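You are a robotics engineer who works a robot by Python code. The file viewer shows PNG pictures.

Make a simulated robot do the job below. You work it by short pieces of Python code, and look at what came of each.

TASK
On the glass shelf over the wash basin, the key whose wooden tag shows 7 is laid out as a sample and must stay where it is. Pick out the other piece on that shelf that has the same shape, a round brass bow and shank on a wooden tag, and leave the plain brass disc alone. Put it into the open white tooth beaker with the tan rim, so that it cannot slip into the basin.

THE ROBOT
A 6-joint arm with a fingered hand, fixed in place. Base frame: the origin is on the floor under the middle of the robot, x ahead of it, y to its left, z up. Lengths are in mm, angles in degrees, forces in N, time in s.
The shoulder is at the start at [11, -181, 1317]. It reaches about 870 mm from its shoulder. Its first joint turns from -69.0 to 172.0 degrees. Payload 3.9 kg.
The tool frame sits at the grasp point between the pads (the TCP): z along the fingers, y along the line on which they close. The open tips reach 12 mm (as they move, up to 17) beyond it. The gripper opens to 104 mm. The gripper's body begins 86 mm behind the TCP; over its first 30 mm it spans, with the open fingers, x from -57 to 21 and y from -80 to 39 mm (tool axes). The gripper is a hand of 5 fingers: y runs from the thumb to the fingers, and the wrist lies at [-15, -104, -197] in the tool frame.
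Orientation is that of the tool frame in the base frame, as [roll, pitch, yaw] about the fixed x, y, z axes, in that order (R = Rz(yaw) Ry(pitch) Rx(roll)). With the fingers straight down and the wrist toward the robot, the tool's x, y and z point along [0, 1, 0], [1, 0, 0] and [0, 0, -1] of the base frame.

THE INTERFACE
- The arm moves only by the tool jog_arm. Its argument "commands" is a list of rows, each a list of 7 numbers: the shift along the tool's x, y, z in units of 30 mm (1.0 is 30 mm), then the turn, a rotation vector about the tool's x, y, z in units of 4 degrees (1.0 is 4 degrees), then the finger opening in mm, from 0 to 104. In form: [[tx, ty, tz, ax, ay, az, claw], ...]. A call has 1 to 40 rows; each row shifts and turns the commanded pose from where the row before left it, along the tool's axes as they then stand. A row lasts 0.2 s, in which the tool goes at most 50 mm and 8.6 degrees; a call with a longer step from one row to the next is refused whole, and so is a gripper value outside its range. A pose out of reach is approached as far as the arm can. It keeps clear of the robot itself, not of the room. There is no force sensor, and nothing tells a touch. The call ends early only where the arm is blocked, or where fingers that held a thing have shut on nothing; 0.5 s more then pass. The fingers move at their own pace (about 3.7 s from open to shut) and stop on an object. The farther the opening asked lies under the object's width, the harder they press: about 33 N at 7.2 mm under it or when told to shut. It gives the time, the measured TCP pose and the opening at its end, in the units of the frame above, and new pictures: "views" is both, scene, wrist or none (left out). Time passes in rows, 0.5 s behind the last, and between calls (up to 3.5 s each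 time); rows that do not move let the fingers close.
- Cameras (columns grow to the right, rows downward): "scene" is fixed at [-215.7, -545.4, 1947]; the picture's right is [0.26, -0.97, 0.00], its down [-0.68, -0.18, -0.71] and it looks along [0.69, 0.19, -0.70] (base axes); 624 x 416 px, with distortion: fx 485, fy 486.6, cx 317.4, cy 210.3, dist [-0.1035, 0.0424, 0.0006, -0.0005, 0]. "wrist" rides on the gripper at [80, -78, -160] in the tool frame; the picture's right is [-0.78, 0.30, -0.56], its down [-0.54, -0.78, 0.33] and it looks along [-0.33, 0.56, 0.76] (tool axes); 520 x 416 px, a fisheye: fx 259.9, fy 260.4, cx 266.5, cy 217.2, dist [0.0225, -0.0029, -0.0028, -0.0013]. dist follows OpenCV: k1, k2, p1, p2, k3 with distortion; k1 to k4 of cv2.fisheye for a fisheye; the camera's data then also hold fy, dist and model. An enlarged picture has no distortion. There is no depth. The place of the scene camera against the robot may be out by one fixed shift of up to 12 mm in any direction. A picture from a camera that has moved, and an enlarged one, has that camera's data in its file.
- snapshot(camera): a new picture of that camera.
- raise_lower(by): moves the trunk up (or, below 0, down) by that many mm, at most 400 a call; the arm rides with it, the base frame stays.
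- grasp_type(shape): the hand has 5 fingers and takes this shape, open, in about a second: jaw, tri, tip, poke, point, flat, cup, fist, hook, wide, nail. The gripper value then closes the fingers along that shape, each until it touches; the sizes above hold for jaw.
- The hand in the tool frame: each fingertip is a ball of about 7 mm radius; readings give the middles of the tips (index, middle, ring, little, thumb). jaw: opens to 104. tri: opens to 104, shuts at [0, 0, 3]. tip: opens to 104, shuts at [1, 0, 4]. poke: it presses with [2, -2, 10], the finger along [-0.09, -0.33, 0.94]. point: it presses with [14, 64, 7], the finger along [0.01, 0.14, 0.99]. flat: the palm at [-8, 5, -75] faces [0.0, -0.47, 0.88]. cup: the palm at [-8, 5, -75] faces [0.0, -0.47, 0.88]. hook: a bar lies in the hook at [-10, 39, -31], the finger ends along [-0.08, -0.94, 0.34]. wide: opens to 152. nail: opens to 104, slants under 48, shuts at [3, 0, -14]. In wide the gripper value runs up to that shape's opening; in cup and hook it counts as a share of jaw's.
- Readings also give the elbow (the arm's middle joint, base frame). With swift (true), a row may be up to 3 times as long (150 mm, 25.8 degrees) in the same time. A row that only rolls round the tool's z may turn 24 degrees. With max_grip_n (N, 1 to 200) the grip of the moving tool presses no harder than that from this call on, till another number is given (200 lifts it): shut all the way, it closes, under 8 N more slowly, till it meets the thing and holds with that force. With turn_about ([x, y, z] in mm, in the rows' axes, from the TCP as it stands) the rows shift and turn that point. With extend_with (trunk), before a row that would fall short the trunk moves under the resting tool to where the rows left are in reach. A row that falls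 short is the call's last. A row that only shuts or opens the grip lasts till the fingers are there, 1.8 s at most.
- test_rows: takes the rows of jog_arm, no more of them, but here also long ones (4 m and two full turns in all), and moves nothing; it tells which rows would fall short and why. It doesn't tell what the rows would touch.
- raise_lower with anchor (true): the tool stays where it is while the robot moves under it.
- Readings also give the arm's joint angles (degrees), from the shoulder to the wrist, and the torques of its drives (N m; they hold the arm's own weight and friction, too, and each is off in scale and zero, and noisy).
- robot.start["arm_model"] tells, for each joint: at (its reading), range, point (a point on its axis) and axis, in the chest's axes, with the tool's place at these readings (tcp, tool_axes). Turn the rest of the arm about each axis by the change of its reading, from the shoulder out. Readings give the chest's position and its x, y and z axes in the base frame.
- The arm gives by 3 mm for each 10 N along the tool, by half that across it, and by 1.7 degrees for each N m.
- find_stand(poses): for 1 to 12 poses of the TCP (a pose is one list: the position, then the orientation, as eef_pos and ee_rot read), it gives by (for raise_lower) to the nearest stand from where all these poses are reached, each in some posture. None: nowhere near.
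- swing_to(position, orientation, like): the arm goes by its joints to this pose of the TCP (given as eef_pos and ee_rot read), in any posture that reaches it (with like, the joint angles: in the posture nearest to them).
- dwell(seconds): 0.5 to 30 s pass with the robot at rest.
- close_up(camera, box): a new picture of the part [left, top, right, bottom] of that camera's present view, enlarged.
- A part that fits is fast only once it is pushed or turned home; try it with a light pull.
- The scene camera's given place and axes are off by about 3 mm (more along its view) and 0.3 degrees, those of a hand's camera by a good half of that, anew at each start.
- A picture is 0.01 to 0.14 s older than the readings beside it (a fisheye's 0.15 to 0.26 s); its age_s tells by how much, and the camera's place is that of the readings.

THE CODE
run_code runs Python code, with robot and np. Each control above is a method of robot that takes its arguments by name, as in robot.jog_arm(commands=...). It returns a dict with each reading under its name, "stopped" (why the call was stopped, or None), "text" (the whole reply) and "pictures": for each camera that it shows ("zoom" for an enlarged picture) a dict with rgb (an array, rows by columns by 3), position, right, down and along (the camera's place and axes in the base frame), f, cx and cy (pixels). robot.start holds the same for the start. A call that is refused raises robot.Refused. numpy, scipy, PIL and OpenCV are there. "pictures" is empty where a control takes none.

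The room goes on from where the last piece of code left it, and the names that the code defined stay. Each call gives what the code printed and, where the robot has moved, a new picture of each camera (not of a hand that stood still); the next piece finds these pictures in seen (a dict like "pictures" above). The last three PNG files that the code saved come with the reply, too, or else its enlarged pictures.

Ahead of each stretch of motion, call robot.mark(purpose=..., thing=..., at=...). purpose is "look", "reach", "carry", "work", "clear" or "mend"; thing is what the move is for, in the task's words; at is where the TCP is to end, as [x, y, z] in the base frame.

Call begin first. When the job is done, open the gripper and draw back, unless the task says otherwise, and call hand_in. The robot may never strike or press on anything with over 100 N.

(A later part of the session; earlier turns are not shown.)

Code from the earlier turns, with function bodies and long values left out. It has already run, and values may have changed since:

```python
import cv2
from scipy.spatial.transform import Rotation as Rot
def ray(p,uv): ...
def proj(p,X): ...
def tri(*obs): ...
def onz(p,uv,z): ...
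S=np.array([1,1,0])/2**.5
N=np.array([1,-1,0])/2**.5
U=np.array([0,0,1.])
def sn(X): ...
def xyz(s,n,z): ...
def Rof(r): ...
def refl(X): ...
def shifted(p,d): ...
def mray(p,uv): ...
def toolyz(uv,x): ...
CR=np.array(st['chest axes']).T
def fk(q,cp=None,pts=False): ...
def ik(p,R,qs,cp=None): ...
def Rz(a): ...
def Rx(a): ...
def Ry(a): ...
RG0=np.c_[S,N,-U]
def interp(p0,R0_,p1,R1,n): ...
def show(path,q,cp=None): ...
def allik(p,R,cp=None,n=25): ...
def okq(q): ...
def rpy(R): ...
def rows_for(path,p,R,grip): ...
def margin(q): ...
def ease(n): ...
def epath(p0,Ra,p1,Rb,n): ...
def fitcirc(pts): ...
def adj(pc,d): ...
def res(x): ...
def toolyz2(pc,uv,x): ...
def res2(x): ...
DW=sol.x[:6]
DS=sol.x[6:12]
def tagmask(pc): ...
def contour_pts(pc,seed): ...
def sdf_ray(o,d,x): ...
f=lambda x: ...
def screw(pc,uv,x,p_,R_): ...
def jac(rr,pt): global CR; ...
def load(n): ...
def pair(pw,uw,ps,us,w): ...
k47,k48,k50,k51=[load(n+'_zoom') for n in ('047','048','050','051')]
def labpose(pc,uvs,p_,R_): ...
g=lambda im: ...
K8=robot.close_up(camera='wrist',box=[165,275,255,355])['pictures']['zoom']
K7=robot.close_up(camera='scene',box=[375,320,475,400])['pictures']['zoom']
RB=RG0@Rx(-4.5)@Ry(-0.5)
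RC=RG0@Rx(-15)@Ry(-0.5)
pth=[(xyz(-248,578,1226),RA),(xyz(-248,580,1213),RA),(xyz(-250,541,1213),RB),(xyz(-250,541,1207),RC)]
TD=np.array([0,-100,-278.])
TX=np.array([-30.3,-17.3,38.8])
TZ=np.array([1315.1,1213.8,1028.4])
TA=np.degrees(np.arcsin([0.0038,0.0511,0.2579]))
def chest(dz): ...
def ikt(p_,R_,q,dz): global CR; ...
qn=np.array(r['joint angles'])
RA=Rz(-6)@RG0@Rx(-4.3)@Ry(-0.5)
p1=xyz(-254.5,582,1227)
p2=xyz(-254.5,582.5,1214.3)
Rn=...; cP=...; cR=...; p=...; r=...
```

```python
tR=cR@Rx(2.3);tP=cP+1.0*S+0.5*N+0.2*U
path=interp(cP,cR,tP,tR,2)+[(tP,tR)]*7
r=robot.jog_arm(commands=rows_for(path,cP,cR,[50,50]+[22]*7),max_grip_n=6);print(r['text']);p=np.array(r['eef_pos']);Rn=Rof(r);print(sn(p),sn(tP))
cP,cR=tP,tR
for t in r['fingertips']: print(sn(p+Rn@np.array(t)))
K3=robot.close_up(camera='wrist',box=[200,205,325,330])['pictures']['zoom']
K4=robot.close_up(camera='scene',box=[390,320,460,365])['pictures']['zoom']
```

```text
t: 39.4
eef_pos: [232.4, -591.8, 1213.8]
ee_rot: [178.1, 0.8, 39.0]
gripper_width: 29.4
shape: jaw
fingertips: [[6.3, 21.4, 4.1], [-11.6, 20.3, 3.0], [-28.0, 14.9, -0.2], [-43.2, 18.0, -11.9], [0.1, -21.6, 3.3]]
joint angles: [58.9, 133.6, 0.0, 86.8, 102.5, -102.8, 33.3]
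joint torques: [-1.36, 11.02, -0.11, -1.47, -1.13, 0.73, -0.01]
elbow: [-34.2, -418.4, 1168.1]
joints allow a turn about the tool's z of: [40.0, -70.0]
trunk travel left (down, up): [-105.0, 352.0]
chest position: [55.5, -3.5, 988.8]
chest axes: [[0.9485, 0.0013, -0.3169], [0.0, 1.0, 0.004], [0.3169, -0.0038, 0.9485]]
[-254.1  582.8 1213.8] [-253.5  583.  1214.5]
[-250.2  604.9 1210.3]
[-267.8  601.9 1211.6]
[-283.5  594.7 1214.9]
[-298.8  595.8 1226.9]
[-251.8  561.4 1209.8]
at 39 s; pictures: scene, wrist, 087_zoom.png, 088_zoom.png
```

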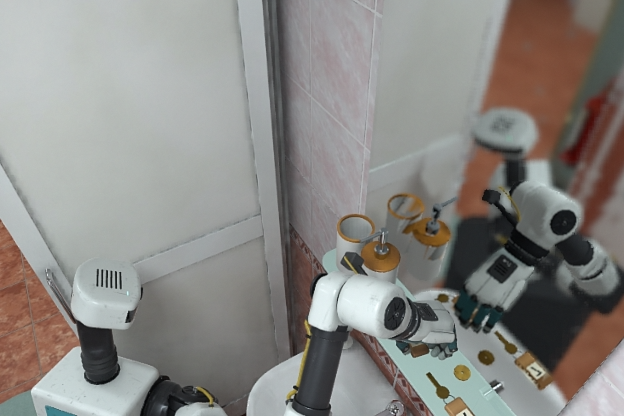

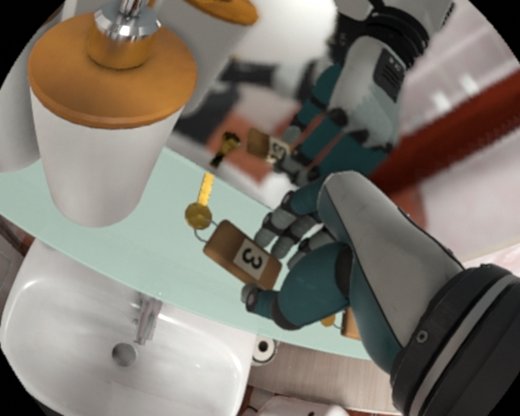

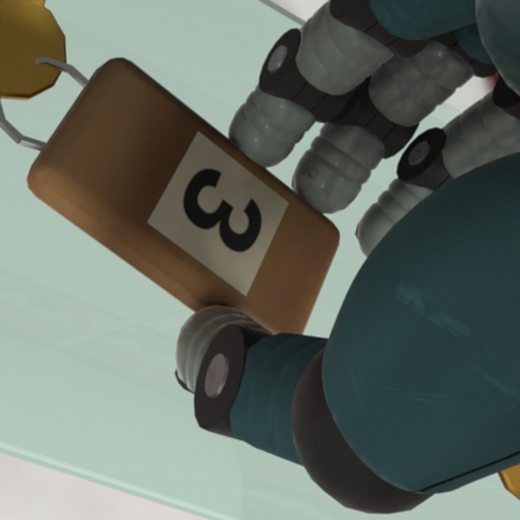

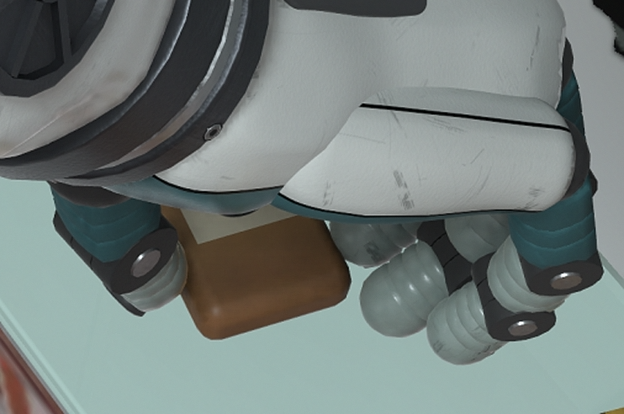

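```python
uv=[(147,222),(198.5,131),(288,203),(246.5,296)]
Kc=adj(K3,DW)
L=[sn(onz(Kc,u,1209.3)) for u in uv];print(np.mean(L,0),[round(float(np.linalg.norm(L[i]-L[i-1])),2) for i in range(4)])
d=(L[0]+L[1]-L[2]-L[3]);yw=np.arctan2(d[1],d[0]);print('yaw',np.degrees(yw),labpose(K3,uv,p,Rn))
lc=np.mean(L,0);front=lc[1]+(-252-lc[0])*np.tan(yw)-15.6/np.cos(yw);print('front at thumb',front)
dn=533.3-front;print(dn)
assert -42<dn<-30
tP=cP+dn*N+0.3*U
robot.mark(purpose='mend',thing='key with the wooden tag 3',at=[float(v) for v in tP])
r=robot.jog_arm(commands=rows_for(epath(cP,cR,tP,cR,8),cP,cR,22));print(r['text']);p=np.array(r['eef_pos']);Rn=Rof(r);print(sn(p),sn(tP))
cP=tP
for t in r['fingertips']: print(sn(p+Rn@np.array(t)))
K3=robot.close_up(camera='wrist',box=[200,205,325,330])['pictures']['zoom']
K4=robot.close_up(camera='scene',box=[370,330,440,375])['pictures']['zoom']
```

```text
[-245.3  585.5 1209.3] [24.69, 22.43, 24.36, 22.21]
yaw 12.751017782961897 (array([9.8, 0.8, 2.8, 1.1, 1.1, 6.5]), np.float64(0.45900284402579855))
front at thumb 567.9662549457354
-34.66625494573543
t: 41.5
eef_pos: [209.4, -568.1, 1213.5]
ee_rot: [178.3, 0.7, 39.0]
gripper_width: 29.4
shape: jaw
fingertips: [[6.3, 21.4, 4.1], [-11.6, 20.3, 3.0], [-28.0, 14.9, -0.2], [-43.2, 18.0, -11.9], [0.1, -21.6, 3.3]]
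joint angles: [64.1, 134.7, 0.0, 91.8, 104.1, -106.1, 35.6]
joint torques: [-2.47, 9.49, -0.1, -1.77, -1.06, 0.69, -0.03]
elbow: [-51.7, -417.7, 1158.3]
joints allow a turn about the tool's z of: [30.0, -70.0]
trunk travel left (down, up): [-105.0, 352.0]
chest position: [55.3, -3.5, 988.8]
chest axes: [[0.9485, 0.0012, -0.3167], [0.0, 1.0, 0.0039], [0.3167, -0.0037, 0.9485]]
[-253.6  549.8 1213.5] [-253.5  548.3 1214.8]
[-249.7  571.8 1210. ]
[-267.3  568.8 1211.2]
[-283.   561.7 1214.5]
[-298.3  562.8 1226.5]
[-251.3  528.4 1209.6]
at 42 s; pictures: scene, wrist, 091_zoom.png, 092_zoom.png
```

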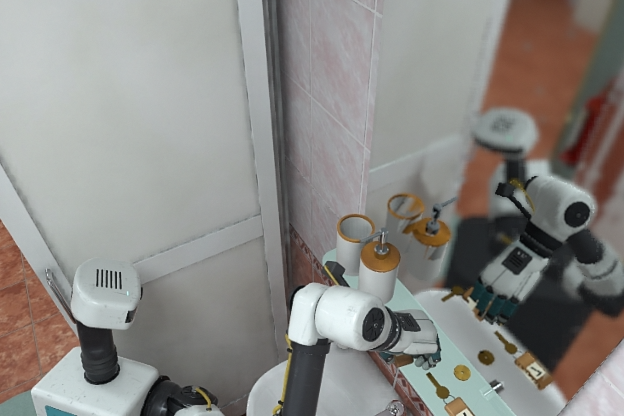

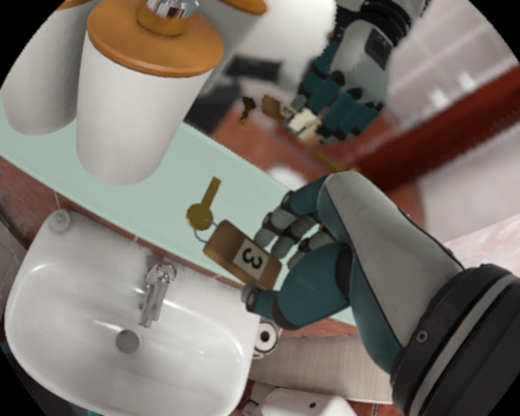

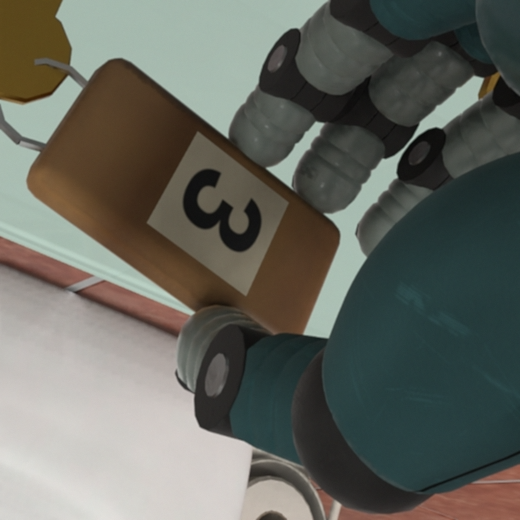

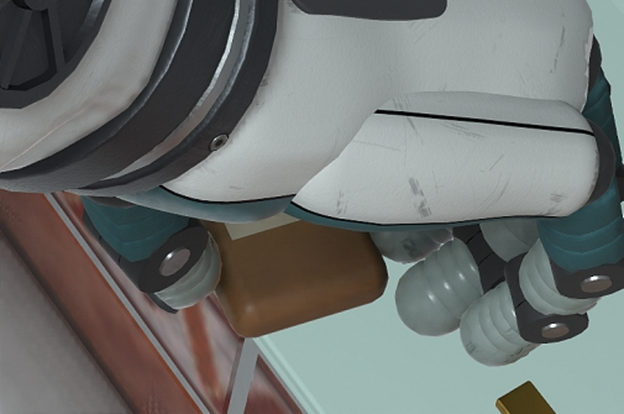

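```python
def rel(x,tips):
    Rt=Rot.from_euler('xyz',x[3:],degrees=True).as_matrix()
    return [Rt.T@(np.array(t)-x[:3]) for t in tips]
for nm,uv,tips in [('index on glass',[(142.5,203),(187,112),(279.5,178),(244,272)],[[6.1,28.5,4.7],[-10.6,28.6,2.3],[0.1,-25.6,1.8]]),
 ('2nd grip, thumb on glass',[(135,223),(183,137),(271,210),(233,299)],[[6.1,19.2,4.5],[-10.6,16.8,4.0],[-1.9,-24.2,2.2]]),
 ('now',[(147,222),(198.5,131),(288,203),(246.5,296)],[r['fingertips'][i] for i in (0,1,4)])]:
    x,c=labpose(K3,uv,p,Rn);print(nm,x,rel(x,tips))
x,c=labpose(k50,[(169,268),(223,166),(319.5,246),(274,346)],np.array([235.5,-592.5,1211.6]),Rot.from_euler('xyz',[-178.9,0,44.9],degrees=True).as_matrix())
print('1st grip',x,rel(x,[[6.0,23.9,2.9],[-11.0,20.3,4.3],[0.9,-18.9,2.0]]))
```

```text
index on glass [11.7  4.6  2.2  2.5  0.7  3.4] [array([-4.2, 24.2,  1.4]), array([-20.8,  25.2,  -1.2]), array([-13.4, -29.5,   0.7])]
2nd grip, thumb on glass [10.2  0.3  4.8  6.2  1.1  7.8] [array([-1.5, 19.1, -2.4]), array([-18.3,  18.9,  -3.2]), array([-15.2, -22.9,  -0.4])]
now [9.  1.1 1.6 0.7 1.  6.5] [array([-0.4, 20.5,  2.3]), array([-18.3,  21.4,   0.9]), array([-11.5, -21.5,   1.8])]
1st grip [-1.5  3.   1.  -1.3  0.4  6.9] [array([ 9.9, 19.8,  2.4]), array([-7.4, 18.2,  3.6]), array([ -0.2, -22.1,   0.5])]
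at 42 s; pictures: none, as the robot has not moved
```

```python
piv=np.array([0,21.5,6.])
tR=cR@Rx(-6.8);tP=cP+cR@piv-tR@piv-0.8*U
path=[(cP,cR)]*2+epath(cP,cR,tP,tR,4)+[(tP,tR)]*6
robot.mark(purpose='mend',thing='key with the wooden tag 3',at=[float(v) for v in tP])
r=robot.jog_arm(commands=rows_for(path,cP,cR,[37]*7+[20]*5),max_grip_n=7);print(r['text']);p=np.array(r['eef_pos']);Rn=Rof(r);print(sn(p),sn(tP))
cP,cR=tP,tR
for t in r['fingertips']: print(sn(p+Rn@np.array(t)))
K3=robot.close_up(camera='wrist',box=[200,205,325,330])['pictures']['zoom']
K4=robot.close_up(camera='scene',box=[370,330,440,375])['pictures']['zoom']
K5=robot.close_up(camera='wrist',box=[235,75,335,175])['pictures']['zoom']
```

```text
t: 45.4
eef_pos: [207.9, -566.4, 1211.5]
ee_rot: [171.2, 0.5, 39.0]
gripper_width: 27.5
shape: jaw
fingertips: [[6.3, 21.4, 4.1], [-11.2, 20.1, 4.3], [-28.0, 14.9, -0.2], [-42.5, 16.7, -12.8], [-0.4, -23.0, 3.2]]
joint angles: [71.0, 131.1, 0.0, 99.5, 97.8, -105.3, 38.7]
joint torques: [-3.42, 9.2, -0.14, -1.7, -1.04, 0.64, 0.0]
elbow: [-61.9, -430.3, 1132.4]
joints allow a turn about the tool's z of: [30.0, -80.0]
trunk travel left (down, up): [-105.0, 352.0]
chest position: [55.3, -3.4, 988.8]
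chest axes: [[0.9485, 0.0012, -0.3167], [0.0, 1.0, 0.0039], [0.3167, -0.0037, 0.9485]]
[-253.5  547.5 1211.5] [-253.5  547.9 1211.4]
[-249.5  569.8 1210.7]
[-266.8  566.7 1210.4]
[-282.9  559.2 1214.2]
[-297.2  557.5 1227.1]
[-251.6  525.3 1204.8]
at 45 s; pictures: scene, wrist, 095_zoom.png, 096_zoom.png, 097_zoom.png
```

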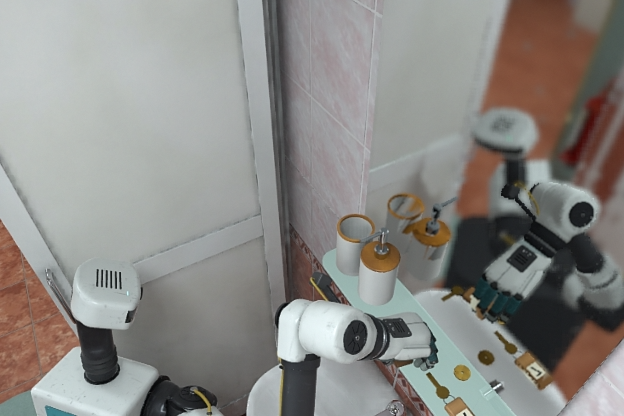

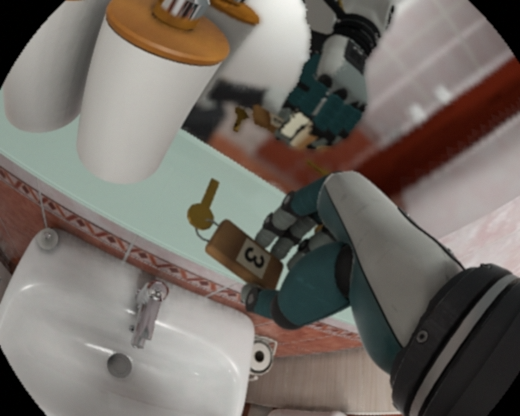

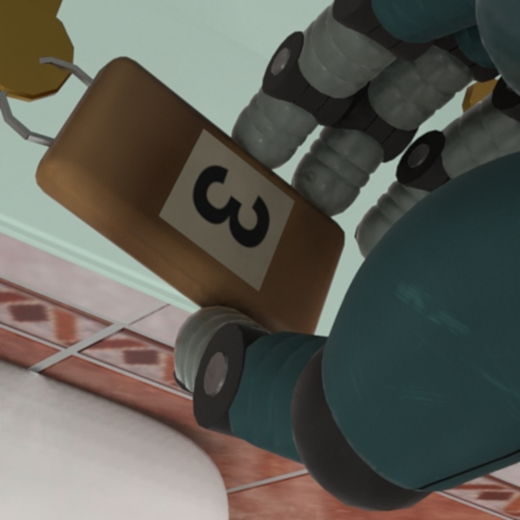

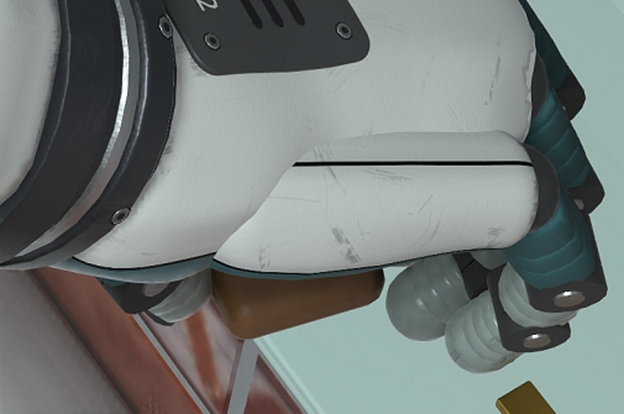

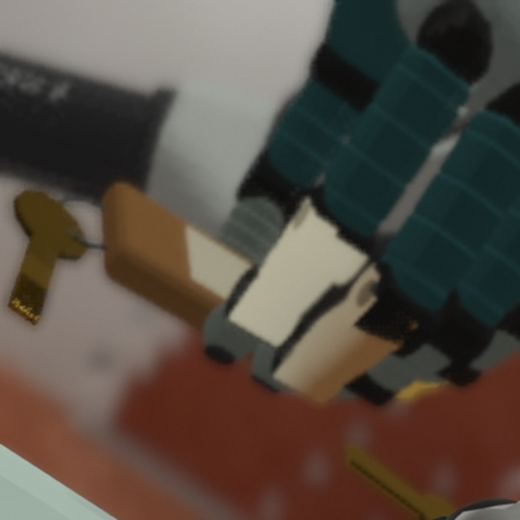

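```python
x,c=labpose(K3,[(158,217),(203,128),(294,200),(259,292)],p,Rn);print(x,c,rel(x,[r['fingertips'][i] for i in (0,1,4)]))
ref=K3['rgb'].copy()
path=[(cP+h*U+n*N,cR) for h,n in [(1,0),(4,0),(8,0),(13,1),(17,6),(20,15),(22,24),(23,30),(23.5,32)]]
tP=path[-1][0]
robot.mark(purpose='carry',thing='key with the wooden tag 3',at=[float(v) for v in tP])
r=robot.jog_arm(commands=rows_for(path,cP,cR,20));print(r['text']);p=np.array(r['eef_pos']);Rn=Rof(r);print(sn(p),sn(tP))
cP=tP
K3=robot.close_up(camera='wrist',box=[200,205,325,330])['pictures']['zoom']
def drift(im):
    m=cv2.matchTemplate(cv2.cvtColor(im,cv2.COLOR_RGB2GRAY),cv2.cvtColor(ref[145:275,180:275],cv2.COLOR_RGB2GRAY),cv2.TM_CCOEFF_NORMED)
    _,mx,_,loc=cv2.minMaxLoc(m);return loc[0]-180,loc[1]-145,round(mx,3)
print(drift(K3['rgb']))
```

```text
[ 9.4  2.3 -0.2  6.4  0.7  6.3] 0.2263277224532453 [array([-1.1, 19.7,  2.1]), array([-18.6,  20.3,   2. ]), array([-12.6, -23.5,   5.9])]
t: 47.6
eef_pos: [230.7, -589.6, 1235.0]
ee_rot: [171.2, 0.6, 38.9]
gripper_width: 25.8
shape: jaw
fingertips: [[6.3, 21.4, 4.1], [-12.1, 19.9, 5.7], [-28.0, 14.9, -0.2], [-42.5, 16.7, -12.8], [-0.7, -22.1, 3.4]]
joint angles: [61.4, 135.2, 0.0, 89.4, 100.3, -98.6, 34.0]
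joint torques: [-1.9, 10.0, -0.12, -1.49, -1.24, 0.77, 0.01]
elbow: [-46.2, -415.1, 1170.4]
joints allow a turn about the tool's z of: [50.0, -70.0]
trunk travel left (down, up): [-105.0, 352.0]
chest position: [55.4, -3.4, 988.8]
chest axes: [[0.9485, 0.0012, -0.3167], [0.0, 1.0, 0.0039], [0.3167, -0.0037, 0.9485]]
[-253.8  580.  1235. ] [-253.5  579.9 1234.9]
(1, 2, 0.983)
at 48 s; pictures: scene, wrist, 100_zoom.png
```

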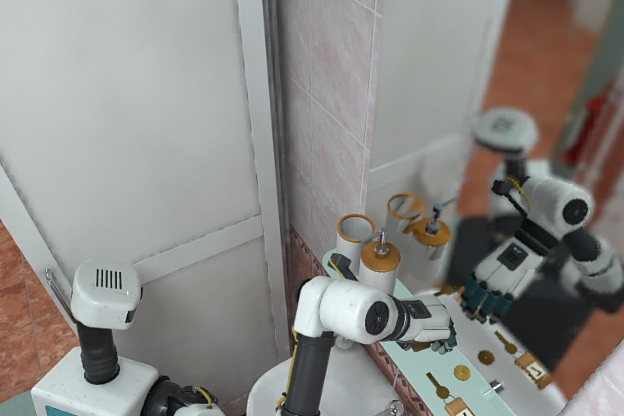

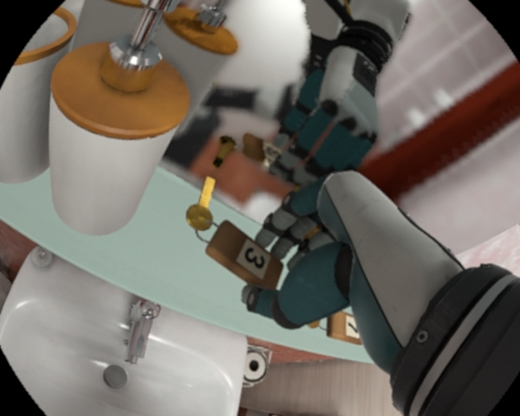

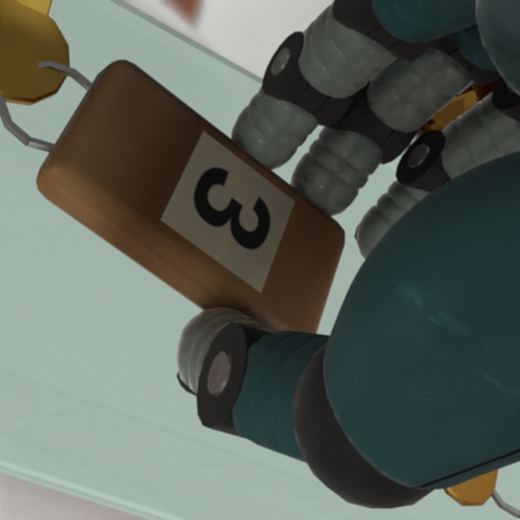

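```python
print(drift(robot.close_up(camera='wrist',box=[200,205,325,330])['pictures']['zoom']['rgb']))
def carry(p0,Ra,Rd,pend,n=20,zmid=1482):
    rv=Rot.from_matrix(Ra.T@Rd).as_rotvec();a=sn(p0);b=sn(pend);out=[]
    for t in ease(n):
        c1=np.array([a[0]+0.25*(b[0]-a[0]),a[1]-5,zmid+8]);c2=np.array([b[0],b[1]-5,zmid+22])
        c=(1-t)**3*a+3*t*(1-t)**2*c1+3*t*t*(1-t)*c2+t**3*b
        out.append((xyz(*c),Ra@Rot.from_rotvec(rv*t).as_matrix()))
    return out
PIV=np.array([53,7,5.])
qn=np.array(r['joint angles'])
for up in (185,200,215):
  for yaw,pitch in [(68,-75),(72,-72),(75,-70),(70,-68)]:
    dz=-314+up;pl=cP+U*up;Rd=Rz(yaw)@RG0@Ry(pitch)@Rz(-4)
    pb=xyz(-45,600,1430);pd=xyz(-45,600,1319)
    pth=carry(pl,cR,Rd,pb,12)+interp(pb,Rd,pd,Rd,3)
    q=ikt(pl,cR,qn,dz)[0];ms=[margin(q)]
    for p_,R_ in pth:
        q,e=ikt(p_,R_,q,dz);ms.append(margin(q) if e<1 else -99)
    print(up,yaw,pitch,np.round(ms),q)
print([sn(p_+R_@PIV-48*U) for p_,R_ in pth])
```

```text
(1, 2, 0.983)
185 68 -75 [15. 14. 11.  7.  3. -1. -4. -6. -5. -2.  3.  7.  9. 13.  8.  4.] [ 40.3  95.2   0.  140.3  47.7 -87.8 -13.8]
185 72 -72 [15. 14. 11.  8.  4. -0. -3. -5. -4. -1.  3.  8. 10. 15.  9.  5.] [ 48.6  85.    0.  138.8  51.3 -93.8 -22.7]
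185 75 -70 [ 15.  14.  11.   8.   4.   0.  -3.  -4.  -4.  -1.   4.   8.  10.  16.
  11. -99.] [  56.5   74.     0.   136.9   51.6 -102.8  -30.7]
185 70 -68 [15. 14. 11.  7.  3. -1. -4. -6. -6. -4. -1.  3.  5. 15. 12.  7.] [ 42.4 100.6   0.  137.1  59.2 -82.6 -12. ]
200 68 -75 [15. 14. 12.  9.  5.  1. -2. -3. -3.  1.  6. 11. 13. 11.  6.  3.] [ 40.1  86.6   0.  141.3  42.6 -93.5 -18. ]
200 72 -72 [ 15.  14.  12.   9.   5.   2.  -1.  -2.  -2.   2.   7.  12.  14.  13.
   8. -99.] [  52.1   69.3    0.   139.1   42.4 -105.9  -31.9]
200 75 -70 [ 15.  14.  12.   9.   6.   2.  -0.  -2.  -1.   3.   8.  12.  14.  14.
   9. -99.] [  53.2   72.5    0.   137.8   48.7 -103.5  -30.2]
200 70 -68 [15. 14. 12.  9.  5.  1. -2. -4. -4. -1.  3.  7.  9. 15. 10.  6.] [ 43.3  91.    0.  138.4  54.1 -90.  -15.5]
215 68 -75 [15. 14. 13. 10.  7.  3.  0. -1.  0.  4.  9. 15. 15.  9.  5.  2.] [  41.4   75.     0.   141.9   35.9 -100.7  -25.5]
215 72 -72 [ 15.  14.  13.  10.   7.   4.   1.   0.   1.   5.  11.  16.  16.  11.
   6. -99.] [  48.6   67.7    0.   139.9   39.2 -106.2  -31.7]
215 75 -70 [ 15.  14.  13.  10.   7.   4.   2.   1.   2.   6.  11.  17.  18.  12.
   8. -99.] [  49.8   70.9    0.   138.7   45.6 -104.1  -29.9]
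215 70 -68 [15. 14. 13. 10.  7.  3.  0. -2. -1.  2.  6. 11. 13. 13.  8.  5.] [  48.9   71.3    0.   138.9   44.2 -105.3  -26.8]
[array([-198.2,  591.7, 1398.8]), array([-188. ,  588.3, 1401.9]), array([-170.6,  583.9, 1405.4]), array([-146.3,  580. , 1407.6]), array([-117.6,  577.3, 1406.8]), array([ -88.3,  576.4, 1401.9]), array([ -62.9,  577.3, 1392.4]), array([ -44.9,  579.4, 1378.8]), array([ -35.6,  582. , 1362.8]), array([ -33.6,  584.4, 1347.2]), array([ -35.4,  586.1, 1335.3]), array([ -36.7,  586.7, 1330.7]), array([ -36.7,  586.7, 1293.7]), array([ -36.7,  586.7, 1256.7]), array([ -36.7,  586.7, 1219.7])]
at 48 s; pictures: 102_zoom.png
```

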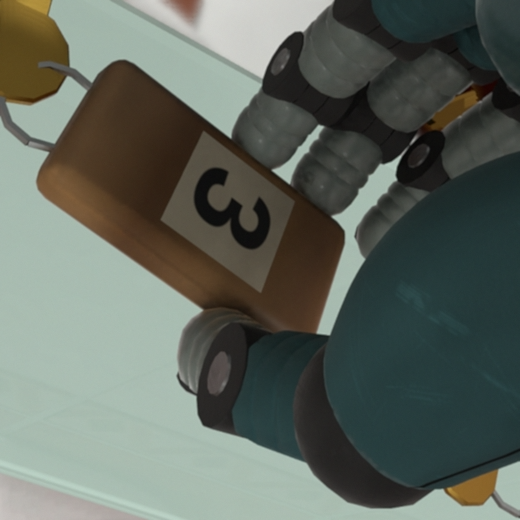

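```python
def carry(p0,yaw,pitch,pend,n,zmid,lead):
    a=sn(p0);b=sn(pend);out=[]
    for t in ease(n):
        c1=np.array([a[0]+0.25*(b[0]-a[0]),a[1]+2,zmid+4]);c2=np.array([b[0],b[1]+2,zmid+22])
        c=(1-t)**3*a+3*t*(1-t)**2*c1+3*t*t*(1-t)*c2+t**3*b
        u=1-(1-t)**lead
        Rl=RG0.T@Rz(6)@cR;Re=Ry(pitch)@Rz(-4)
        rv=Rot.from_matrix(Rl.T@Re).as_rotvec()
        out.append((xyz(*c),Rz(-6+(yaw+6)*u)@RG0@Rl@Rot.from_rotvec(rv*t).as_matrix()))
    return out
HP=np.array([[x_,y_,z_] for x_,y_,z_ in [(-58,45,-45),(-52,45,-25),(-36,57,-35),(-20,58,-35),(-2,58,-35),(-36,45,0),(-36,18,8),(-50,20,-4),(-58,35,-80),(17,45,-30),(-12,22,13),(24,35,-80)]])
for up in (195,205):
  for yaw,pitch,lead in [(68,-73,1.5),(68,-73,2.2),(70,-72,2.2)]:
    dz=-314+up;pl=cP+U*up
    pb=xyz(-47,602,1425);pd=xyz(-47,602,1319)
    pth=carry(pl,yaw,pitch,pb,12,1470,lead);Rd=pth[-1][1];pth+=interp(pb,Rd,pd,Rd,3)
    q=ikt(pl,cR,qn,dz)[0];ms=[margin(q)]
    for p_,R_ in pth:
        q,e=ikt(p_,R_,q,dz);ms.append(margin(q) if e<1 else -99)
    print(up,yaw,pitch,lead,np.round(ms),q,'n max',round(max(((p_+HP@R_.T)@N).max() for p_,R_ in pth),1))
print([sn(p_+R_@PIV-48*U) for p_,R_ in pth])
```

```text
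195 68 -73 1.5 [15. 14. 11.  7.  3. -1. -4. -6. -5. -1.  5. 10. 12. 13.  8.  4.] [ 40.9  90.9   0.  139.9  47.3 -90.7 -15.7] n max 644.0
195 68 -73 2.2 [15. 14. 11.  8.  4.  1. -2. -3. -3.  0.  5. 10. 12. 13.  8.  4.] [ 40.9  90.9   0.  139.9  47.3 -90.7 -15.7] n max 641.8
195 70 -72 2.2 [15. 14. 11.  8.  4.  1. -2. -3. -2.  1.  6. 11. 13. 13.  8.  5.] [ 45.8  83.6   0.  139.3  47.6 -95.4 -21.7] n max 642.0
205 68 -73 1.5 [15. 14. 11.  8.  4. -0. -3. -5. -4.  1.  7. 13. 15. 11.  7.  3.] [ 41.3  84.1   0.  140.5  43.5 -95.3 -19.3] n max 644.0
205 68 -73 2.2 [15. 14. 12.  8.  5.  2. -1. -2. -1.  3.  8. 13. 15. 11.  7.  3.] [ 41.3  84.1   0.  140.5  43.5 -95.3 -19.3] n max 641.8
205 70 -72 2.2 [15. 14. 12.  9.  5.  2. -0. -2. -1.  3.  9. 14. 16. 12.  7.  5.] [  50.6   68.1    0.   139.3   39.4 -106.8  -32. ] n max 642.0
[array([-197.9,  590.3, 1388.2]), array([-187.6,  583. , 1389.9]), array([-171.7,  574. , 1391.7]), array([-151.3,  566.4, 1392.7]), array([-127.3,  562.9, 1391.6]), array([-101.6,  564.3, 1387.3]), array([ -77.2,  569.4, 1379.2]), array([ -57.6,  576.2, 1367.5]), array([ -45.2,  582.8, 1353.5]), array([ -40. ,  587.9, 1339.6]), array([ -39.5,  591. , 1328.9]), array([ -39.9,  592.1, 1324.7]), array([ -39.9,  592.1, 1289.4]), array([ -39.9,  592.1, 1254. ]), array([ -39.9,  592.1, 1218.7])]
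at 48 s; pictures: none, as the robot has not moved
```

```python
for up in (230,240,250):
  for yaw,pitch,lead in [(66,-75,1.8),(70,-75,1.8)]:
    dz=-314+up;pl=cP+U*up
    pb=xyz(-47,601,1435);pd=xyz(-47,601,1319)
    pth=carry(pl,yaw,pitch,pb,12,1468,lead);Rd=pth[-1][1]
    q=ikt(pl,cR,qn,dz)[0];ms=[margin(q)]
    for p_,R_ in pth:
        q,e=ikt(p_,R_,q,dz);ms.append(margin(q) if e<1 else -99)
    for p_,R_ in [(pb-80*U,Rd),(pd,Rd),(pd+60*U-40*N,Rd)]:
        q,e=ikt(p_,R_,q,dz-80);ms.append(margin(q) if e<1 else -99)
    print(up,yaw,pitch,lead,np.round(ms),q,'n max',round(max(((p_+HP@R_.T)@N).max() for p_,R_ in pth),1))
    if up==240 and yaw==66: print([sn(p_+R_@PIV-48*U) for p_,R_ in pth])
```

```text
230 66 -75 1.8 [15. 14. 13. 10.  7.  4.  1.  0.  2.  6. 12. 15. 14. 12.  7.  7.] [ 42.2 139.8   0.  133.4  75.4 -58.2  -3.2] n max 642.5
230 70 -75 1.8 [15. 14. 13. 10.  7.  4.  2.  2.  4.  9. 15. 15. 13. 12.  7. 11.] [ 44.9 135.5   0.  133.5  76.3 -58.1  -8.1] n max 641.7
240 66 -75 1.8 [15. 14. 13. 11.  8.  5.  3.  2.  4.  8. 14. 13. 12. 11.  6.  9.] [ 41.4 136.9   0.  134.9  72.7 -60.5  -2. ] n max 642.5
[array([-198. ,  590.9, 1421. ]), array([-187.8,  585.4, 1417. ]), array([-171.3,  578.2, 1411.6]), array([-149.7,  571.8, 1405.3]), array([-124.6,  568.4, 1398.3]), array([ -98.5,  568.9, 1390.4]), array([ -74.6,  573. , 1381. ]), array([ -55.9,  578.9, 1370. ]), array([ -44.5,  585. , 1358. ]), array([ -40. ,  590. , 1346.4]), array([ -39.8,  593.1, 1337.6]), array([ -40.3,  594.1, 1334.2])]
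240 70 -75 1.8 [15. 14. 13. 11.  9.  6.  4.  4.  6. 11. 17. 13. 12. 11.  6.  9.] [ 44.4 132.2   0.  135.   73.5 -60.7  -7.1] n max 641.7
250 66 -75 1.8 [15. 14. 13. 12.  9.  7.  5.  4.  6. 11. 15. 12. 11. 10.  5.  8.] [ 40.7 133.9   0.  136.4  70.1 -63.   -1.1] n max 642.5
250 70 -75 1.8 [15. 14. 14. 12. 10.  7.  6.  6.  8. 14. 15. 12. 11. 10.  5.  8.] [ 43.8 128.8   0.  136.5  70.8 -63.5  -6.4] n max 641.7
at 48 s; pictures: none, as the robot has not moved
```

```python
robot.mark(purpose='carry',thing='key with the wooden tag 3',at=[float(v) for v in cP+240*U])
r=robot.raise_lower(by=240);print(r['text']);p=np.array(r['eef_pos']);Rn=Rof(r);print(sn(p))
print(drift(robot.close_up(camera='wrist',box=[200,205,325,330])['pictures']['zoom']['rgb']))
pb=xyz(-47,600,1435)
pth=carry(p,68,-75,pb,24,1468,1.8)
pth=[(p_-N*11*np.sin(np.pi*t),R_) for (p_,R_),t in zip(pth,ease(24))]
rows=rows_for(pth,p,Rn,20)
print(np.linalg.norm(np.array(rows)[:,3:6],axis=1).max()*4,[round(float(((p_+HP@R_.T)@N).max())) for p_,R_ in pth])
print(robot.test_rows(commands=rows)['text'])
M1=robot.close_up(camera='scene',box=[390,160,540,280])['pictures']['zoom']
```

```text
t: 51.1
eef_pos: [229.3, -590.5, 1474.4]
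ee_rot: [171.4, 0.6, 39.0]
gripper_width: 27.9
shape: jaw
fingertips: [[8.5, 22.6, 4.9], [-12.4, 19.9, 3.6], [-28.0, 14.9, -0.2], [-42.5, 16.7, -12.8], [-0.4, -21.6, 3.3]]
joint angles: [37.6, 132.5, 0.0, 92.6, 98.4, -92.2, 41.3]
joint torques: [0.11, 12.19, 0.11, -2.55, -1.25, 0.83, -0.02]
elbow: [-88.3, -424.6, 1443.5]
trunk travel left (down, up): [-345.0, 112.0]
chest position: [-21.5, -4.5, 1241.2]
chest axes: [[0.9994, 0.0002, -0.0334], [0.0, 1.0, 0.0041], [0.0334, -0.0041, 0.9994]]
[-255.4  579.7 1474.4]
(-3, -3, 0.807)
7.122594749399911 [631, 631, 631, 631, 633, 633, 633, 633, 631, 631, 631, 631, 630, 629, 629, 628, 627, 627, 627, 626, 626, 626, 626, 626]
every row is in reach
fingertips at the last pose, as now bent (base frame): [[412.0, -449.0, 1426.0], [413.0, -454.0, 1445.0], [410.0, -456.0, 1461.0], [409.0, -446.0, 1479.0], [373.0, -468.0, 1436.0]]
at 52 s; pictures: scene, wrist, 104_zoom.png, 106_zoom.png
```

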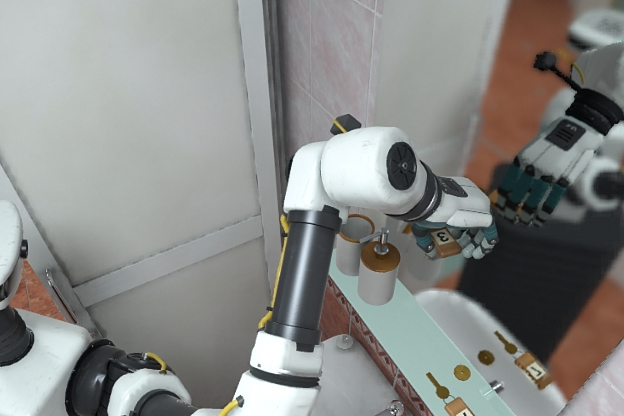

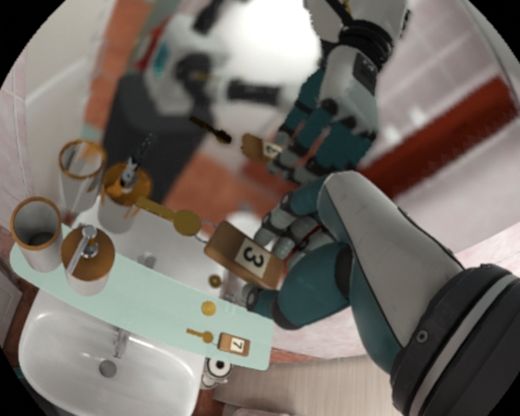

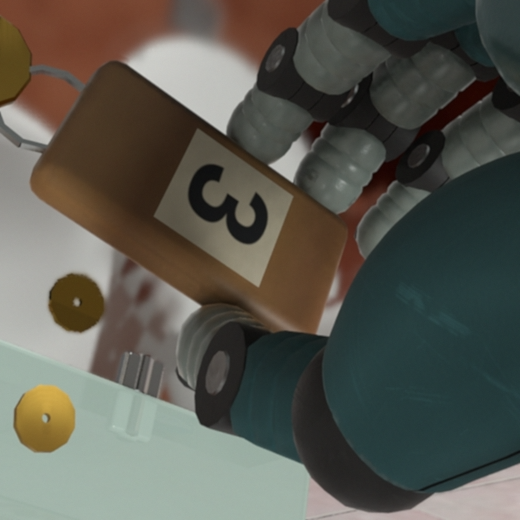

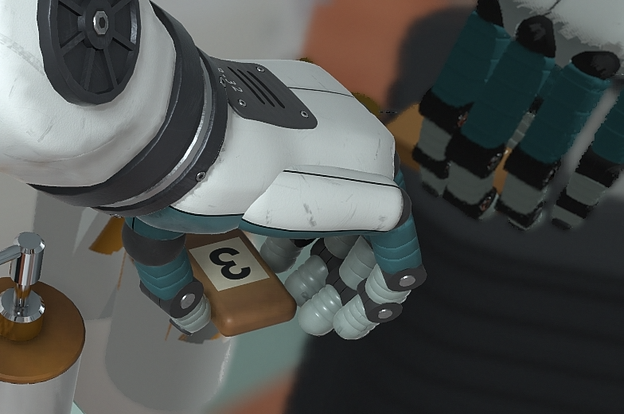

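```python
M2=robot.close_up(camera='wrist',box=[115,100,305,290])['pictures']['zoom']
K3=robot.close_up(camera='wrist',box=[200,205,325,330])['pictures']['zoom']
print(drift(K3['rgb']))
x,c=labpose(K3,[(153,215),(198,128),(293,195),(261,287)],p,Rn);print(x,c,rel(x,[r['fingertips'][i] for i in (0,1,4)]))
Wp=adj(seen['wrist'],DW)
def mtri(pc,a,b):
    o1,d1=ray(pc,a);o2,d2=mray(pc,b)
    M1_=np.eye(3)-np.outer(d1,d1);M2_=np.eye(3)-np.outer(d2,d2)
    X=np.linalg.solve(M1_+M2_,M1_@o1+M2_@o2);return X,round(float(np.linalg.norm(M1_@(X-o1))),1)
for a,b in [((136,202),(190,117)),((187,222),(225,138))]:
    X,e=mtri(Wp,a,b);print(sn(X),Rn.T@(X-p),e)
```

```text
(-3, -3, 0.808)
[10.8  2.2  0.4  7.5 -3.7  5.5] 2.5729767917143507 [array([-0. , 21. ,  1.8]), array([-21.2,  20.3,   2. ]), array([-13.2, -21.9,   6.7])]
[-152.9  589.  1459.2] [103.1  -3.5  13.8] 0.5
[-193.   592.5 1462.4] [63.5  4.4 12.1] 1.4
at 52 s; pictures: 108_zoom.png, 109_zoom.png
```

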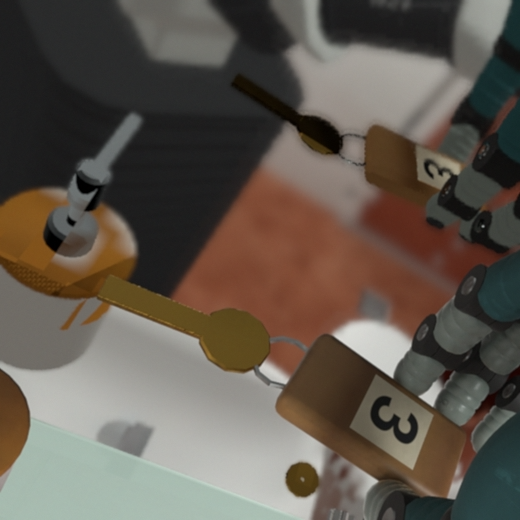

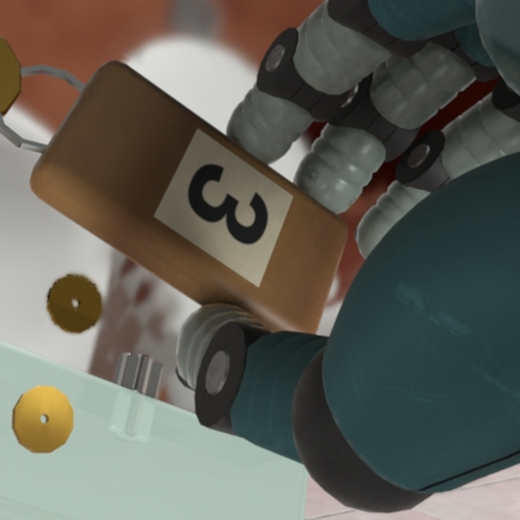

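```python
print([sn(p_+R_@np.array([104,0,14.])) for p_,R_ in pth[::3]])
robot.mark(purpose='carry',thing='key with the wooden tag 3',at=[float(v) for v in pb])
r=robot.jog_arm(commands=rows);print(r['text']);p=np.array(r['eef_pos']);Rn=Rof(r);print(sn(p))
cP,cR=pth[-1]
M1=robot.close_up(camera='scene',box=[310,130,440,260])['pictures']['zoom']
M2=robot.close_up(camera='wrist',box=[40,90,300,330])['pictures']['zoom']
```

```text
[array([-151.5,  591.4, 1458.9]), array([-140.3,  573.8, 1449.5]), array([-120.7,  546.7, 1432.9]), array([ -97.4,  528.1, 1413.4]), array([ -73.4,  529.5, 1392.6]), array([ -54.2,  547.1, 1370.9]), array([ -46.2,  568. , 1350. ]), array([ -47.6,  582. , 1334.7])]
t: 57.2
eef_pos: [390.9, -455.5, 1435.9]
ee_rot: [-166.3, 74.7, 127.4]
gripper_width: 26.1
shape: jaw
fingertips: [[5.9, 20.5, 4.4], [-11.3, 20.8, 3.7], [-28.0, 14.9, -0.2], [-42.5, 16.7, -12.8], [-0.4, -21.6, 3.3]]
joint angles: [31.7, 124.1, 0.0, 132.2, 60.7, -64.0, -3.7]
joint torques: [3.72, 10.7, -0.29, -4.51, -1.49, 0.32, 0.08]
elbow: [-46.5, -457.5, 1416.9]
joints allow a turn about the tool's z of: [100.0, -30.0]
trunk travel left (down, up): [-345.0, 112.0]
chest position: [-21.3, -5.2, 1241.9]
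chest axes: [[0.9994, 0.0001, -0.0338], [0.0, 1.0, 0.0036], [0.0338, -0.0036, 0.9994]]
[ -45.7  598.5 1435.9]
at 57 s; pictures: scene, wrist, 111_zoom.png, 112_zoom.png
```

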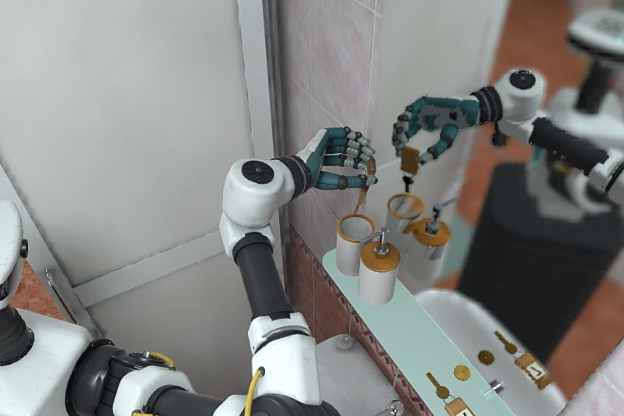

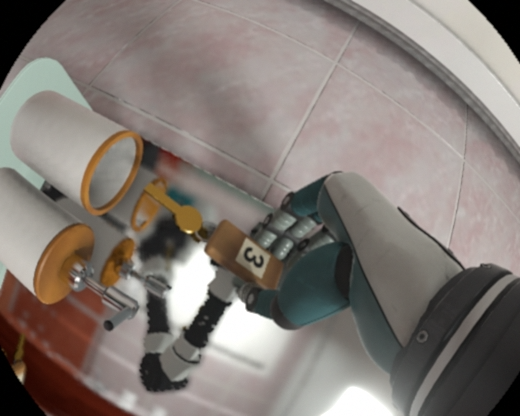

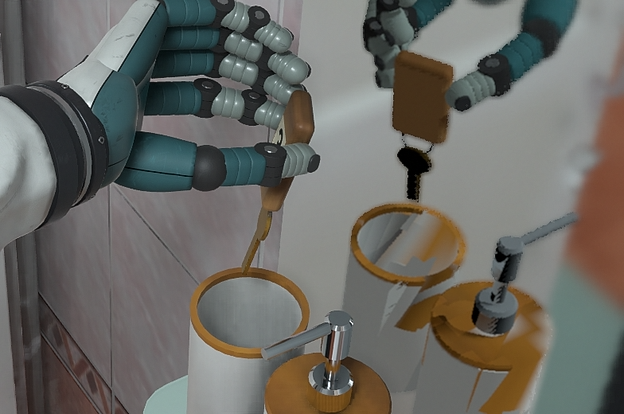

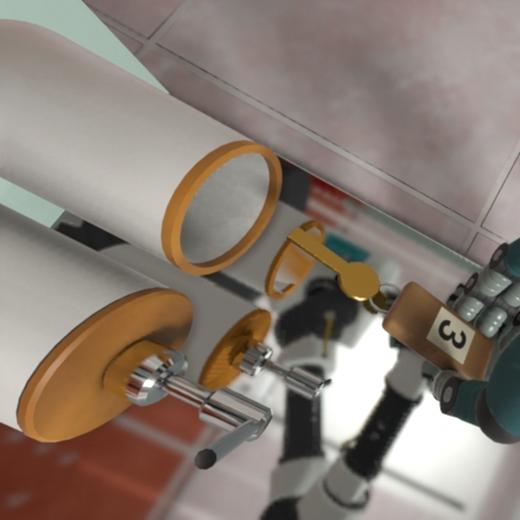

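```python
Ms=adj(M1,DS);Mw=adj(M2,DW)
for nm,a,b in [('tip',(245,269),(291,233)),('bow',(263,223),(359,281)),('rim c',(251,311),(226,207))]:
    X,e=tri((Ms,a),(Mw,b));print(nm,sn(X),e)
for z in (1296,1299,1302):
    print(z,fitcirc([sn(onz(Ms,uv,z)) for uv in [(191,307),(311,316),(248,267),(254,356)]]),fitcirc([sn(onz(Mw,uv,z)) for uv in [(257,141),(197,275),(282,185),(171,230)]]))
```

```text
tip [ -36.9  588.7 1330. ] [0.5, 0.5]
bow [ -42.1  594.5 1368.3] [0.2, 0.2]
rim c [ -40.2  592.6 1296.4] [0.5, 0.5]
1296 [-38.9 593.4  35.2] [-39.1 600.7  37.6]
1299 [-41.2 591.7  35.1] [-39.6 595.1  36.5]
1302 [-43.5 590.1  34.9] [-40.1 589.4  35.5]
at 57 s; pictures: none, as the robot has not moved
```

```python
pd=xyz(-43.5,597,1323)
robot.mark(purpose='carry',thing='key with the wooden tag 3, into the tooth beaker',at=[float(v) for v in pd])
r=robot.raise_lower(by=-80);p=np.array(r['eef_pos']);Rn=Rof(r);print(r['stopped'],sn(p),r['gripper_width'],r['joint torques'])
pth=epath(p,Rn,pd,Rn,6);rows=rows_for(pth,p,Rn,20)
t=robot.test_rows(commands=rows);print(t['text'])
if r['stopped'] is None and 'every row is in reach' in t['text'] and np.linalg.norm((p-pd)[:2])<9:
    r=robot.jog_arm(commands=rows);print(r['text']);p=np.array(r['eef_pos']);Rn=Rof(r);print(sn(p))
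    cP,cR=pth[-1]
M1=robot.close_up(camera='scene',box=[300,180,420,290])['pictures']['zoom']
```

```text
None [ -45.5  599.3 1356.8] 26.1 [2.91, 9.48, -0.18, -3.79, -1.53, 0.24, 0.01]
every row is in reach
fingertips at the last pose, as now bent (base frame): [[411.0, -446.0, 1313.0], [413.0, -450.0, 1330.0], [409.0, -452.0, 1348.0], [409.0, -443.0, 1365.0], [372.0, -464.0, 1322.0]]
t: 60.3
eef_pos: [390.9, -453.2, 1321.9]
ee_rot: [-164.9, 74.5, 128.9]
gripper_width: 26.1
shape: jaw
fingertips: [[5.9, 20.5, 4.4], [-11.3, 20.8, 3.7], [-28.0, 14.9, -0.2], [-42.5, 16.7, -12.8], [-0.4, -21.6, 3.3]]
joint angles: [41.0, 109.2, 0.0, 138.5, 55.6, -78.0, -8.7]
joint torques: [3.99, 10.01, -0.06, -2.76, -1.62, 0.22, 0.03]
elbow: [-0.7, -496.5, 1264.4]
joints allow a turn about the tool's z of: [90.0, -40.0]
trunk travel left (down, up): [-265.0, 192.0]
chest position: [-4.3, -3.6, 1161.1]
chest axes: [[0.9953, 0.0004, -0.0973], [0.0, 1.0, 0.0037], [0.0973, -0.0037, 0.9952]]
[ -44.1  596.9 1321.9]
at 60 s; pictures: scene, wrist, 117_zoom.png
```

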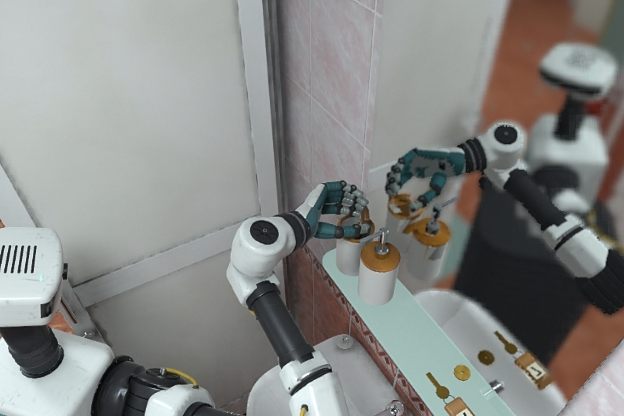

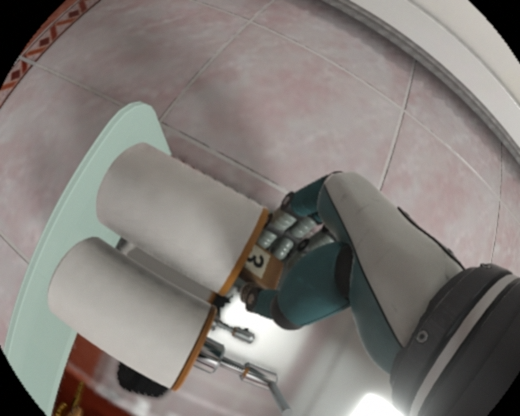

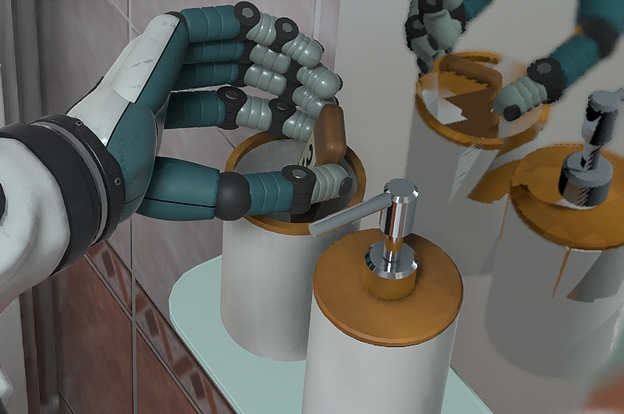

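```python
robot.mark(purpose='clear',thing='key with the wooden tag 3',at=[float(v) for v in cP])
r=robot.jog_arm(commands=[[0,0,0,0,0,0,50]]);print(r['text']);p=np.array(r['eef_pos']);Rn=Rof(r)
M1=robot.close_up(camera='scene',box=[300,180,420,290])['pictures']['zoom']
pe=cP+xyz(12,-60,135)
pth=[(cP+xyz(12*t,-60*t**1.5,135*t),cR) for t in ease(10)]
rows=rows_for(pth,cP,cR,[50]*6+[70]*4)
print(robot.test_rows(commands=rows)['text'])
```

```text
t: 61.6
eef_pos: [390.9, -453.4, 1321.8]
ee_rot: [-164.5, 74.5, 129.2]
gripper_width: 49.9
shape: jaw
fingertips: [[5.7, 32.1, 3.8], [-11.1, 31.8, 4.1], [-28.1, 32.3, 0.2], [-42.8, 33.5, -13.0], [-0.5, -32.6, 3.5]]
joint angles: [40.9, 109.2, 0.0, 138.4, 55.7, -78.0, -8.7]
joint torques: [4.61, 9.58, -0.04, -3.0, -1.41, 0.32, 0.03]
elbow: [-0.7, -496.5, 1264.4]
joints allow a turn about the tool's z of: [90.0, -40.0]
trunk travel left (down, up): [-265.0, 192.0]
chest position: [-4.3, -3.6, 1161.1]
chest axes: [[0.9953, 0.0004, -0.0973], [0.0, 1.0, 0.0037], [0.0973, -0.0036, 0.9953]]
would fall short: row 7, 8, 9 (row 7: joint 2 at its end (1 is at the shoulder); short by 12.0 mm and 0.0 degrees; the last pose is in reach with the trunk moved by 100.0 mm; with extend_with the robot looks for a place from which the rows are in reach)
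fingertips at the last pose, as now bent (base frame): [[387.0, -391.0, 1448.0], [389.0, -395.0, 1464.0], [392.0, -394.0, 1481.0], [390.0, -386.0, 1499.0], [328.0, -418.0, 1458.0]]
at 62 s; pictures: scene, wrist, 120_zoom.png
```

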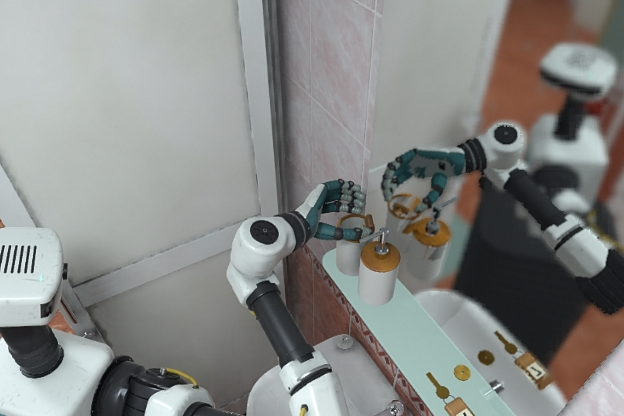

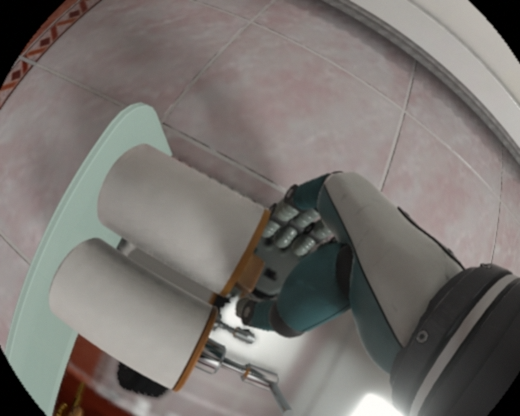

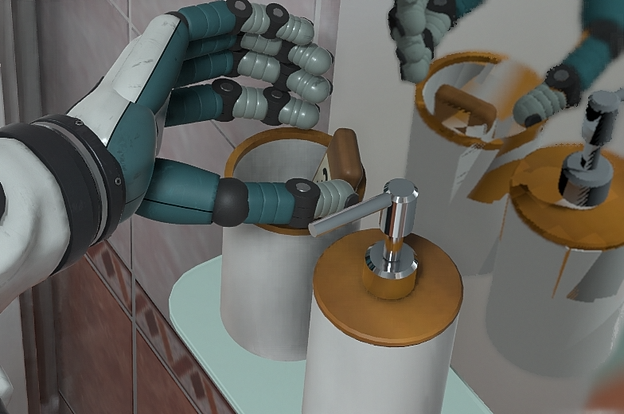

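```python
pe=p+xyz(6,-60,140)
robot.mark(purpose='clear',thing='tooth beaker with the key',at=[float(v) for v in pe])
r=robot.raise_lower(by=90);p=np.array(r['eef_pos']);Rn=Rof(r);print(r['stopped'],sn(p))
pth=epath(p,Rn,pe,Rn,8);rows=rows_for(pth,p,Rn,90)
t=robot.test_rows(commands=rows);print(t['text'])
if 'every row is in reach' in t['text']:
    r=robot.jog_arm(commands=rows);p=np.array(r['eef_pos']);Rn=Rof(r);print(r['stopped'],sn(p),r['gripper_width'])
M1=robot.close_up(camera='scene',box=[310,190,460,310])['pictures']['zoom']
M2=robot.close_up(camera='scene',box=[370,290,520,416])['pictures']['zoom']
```

```text
None [ -43.7  598.6 1410.7]
every row is in reach
fingertips at the last pose, as now bent (base frame): [[381.0, -394.0, 1454.0], [384.0, -398.0, 1470.0], [386.0, -398.0, 1487.0], [384.0, -389.0, 1505.0], [323.0, -421.0, 1464.0]]
None [ -38.4  534.6 1462.8] 89.6
at 65 s; pictures: scene, wrist, 126_zoom.png, 127_zoom.png
```

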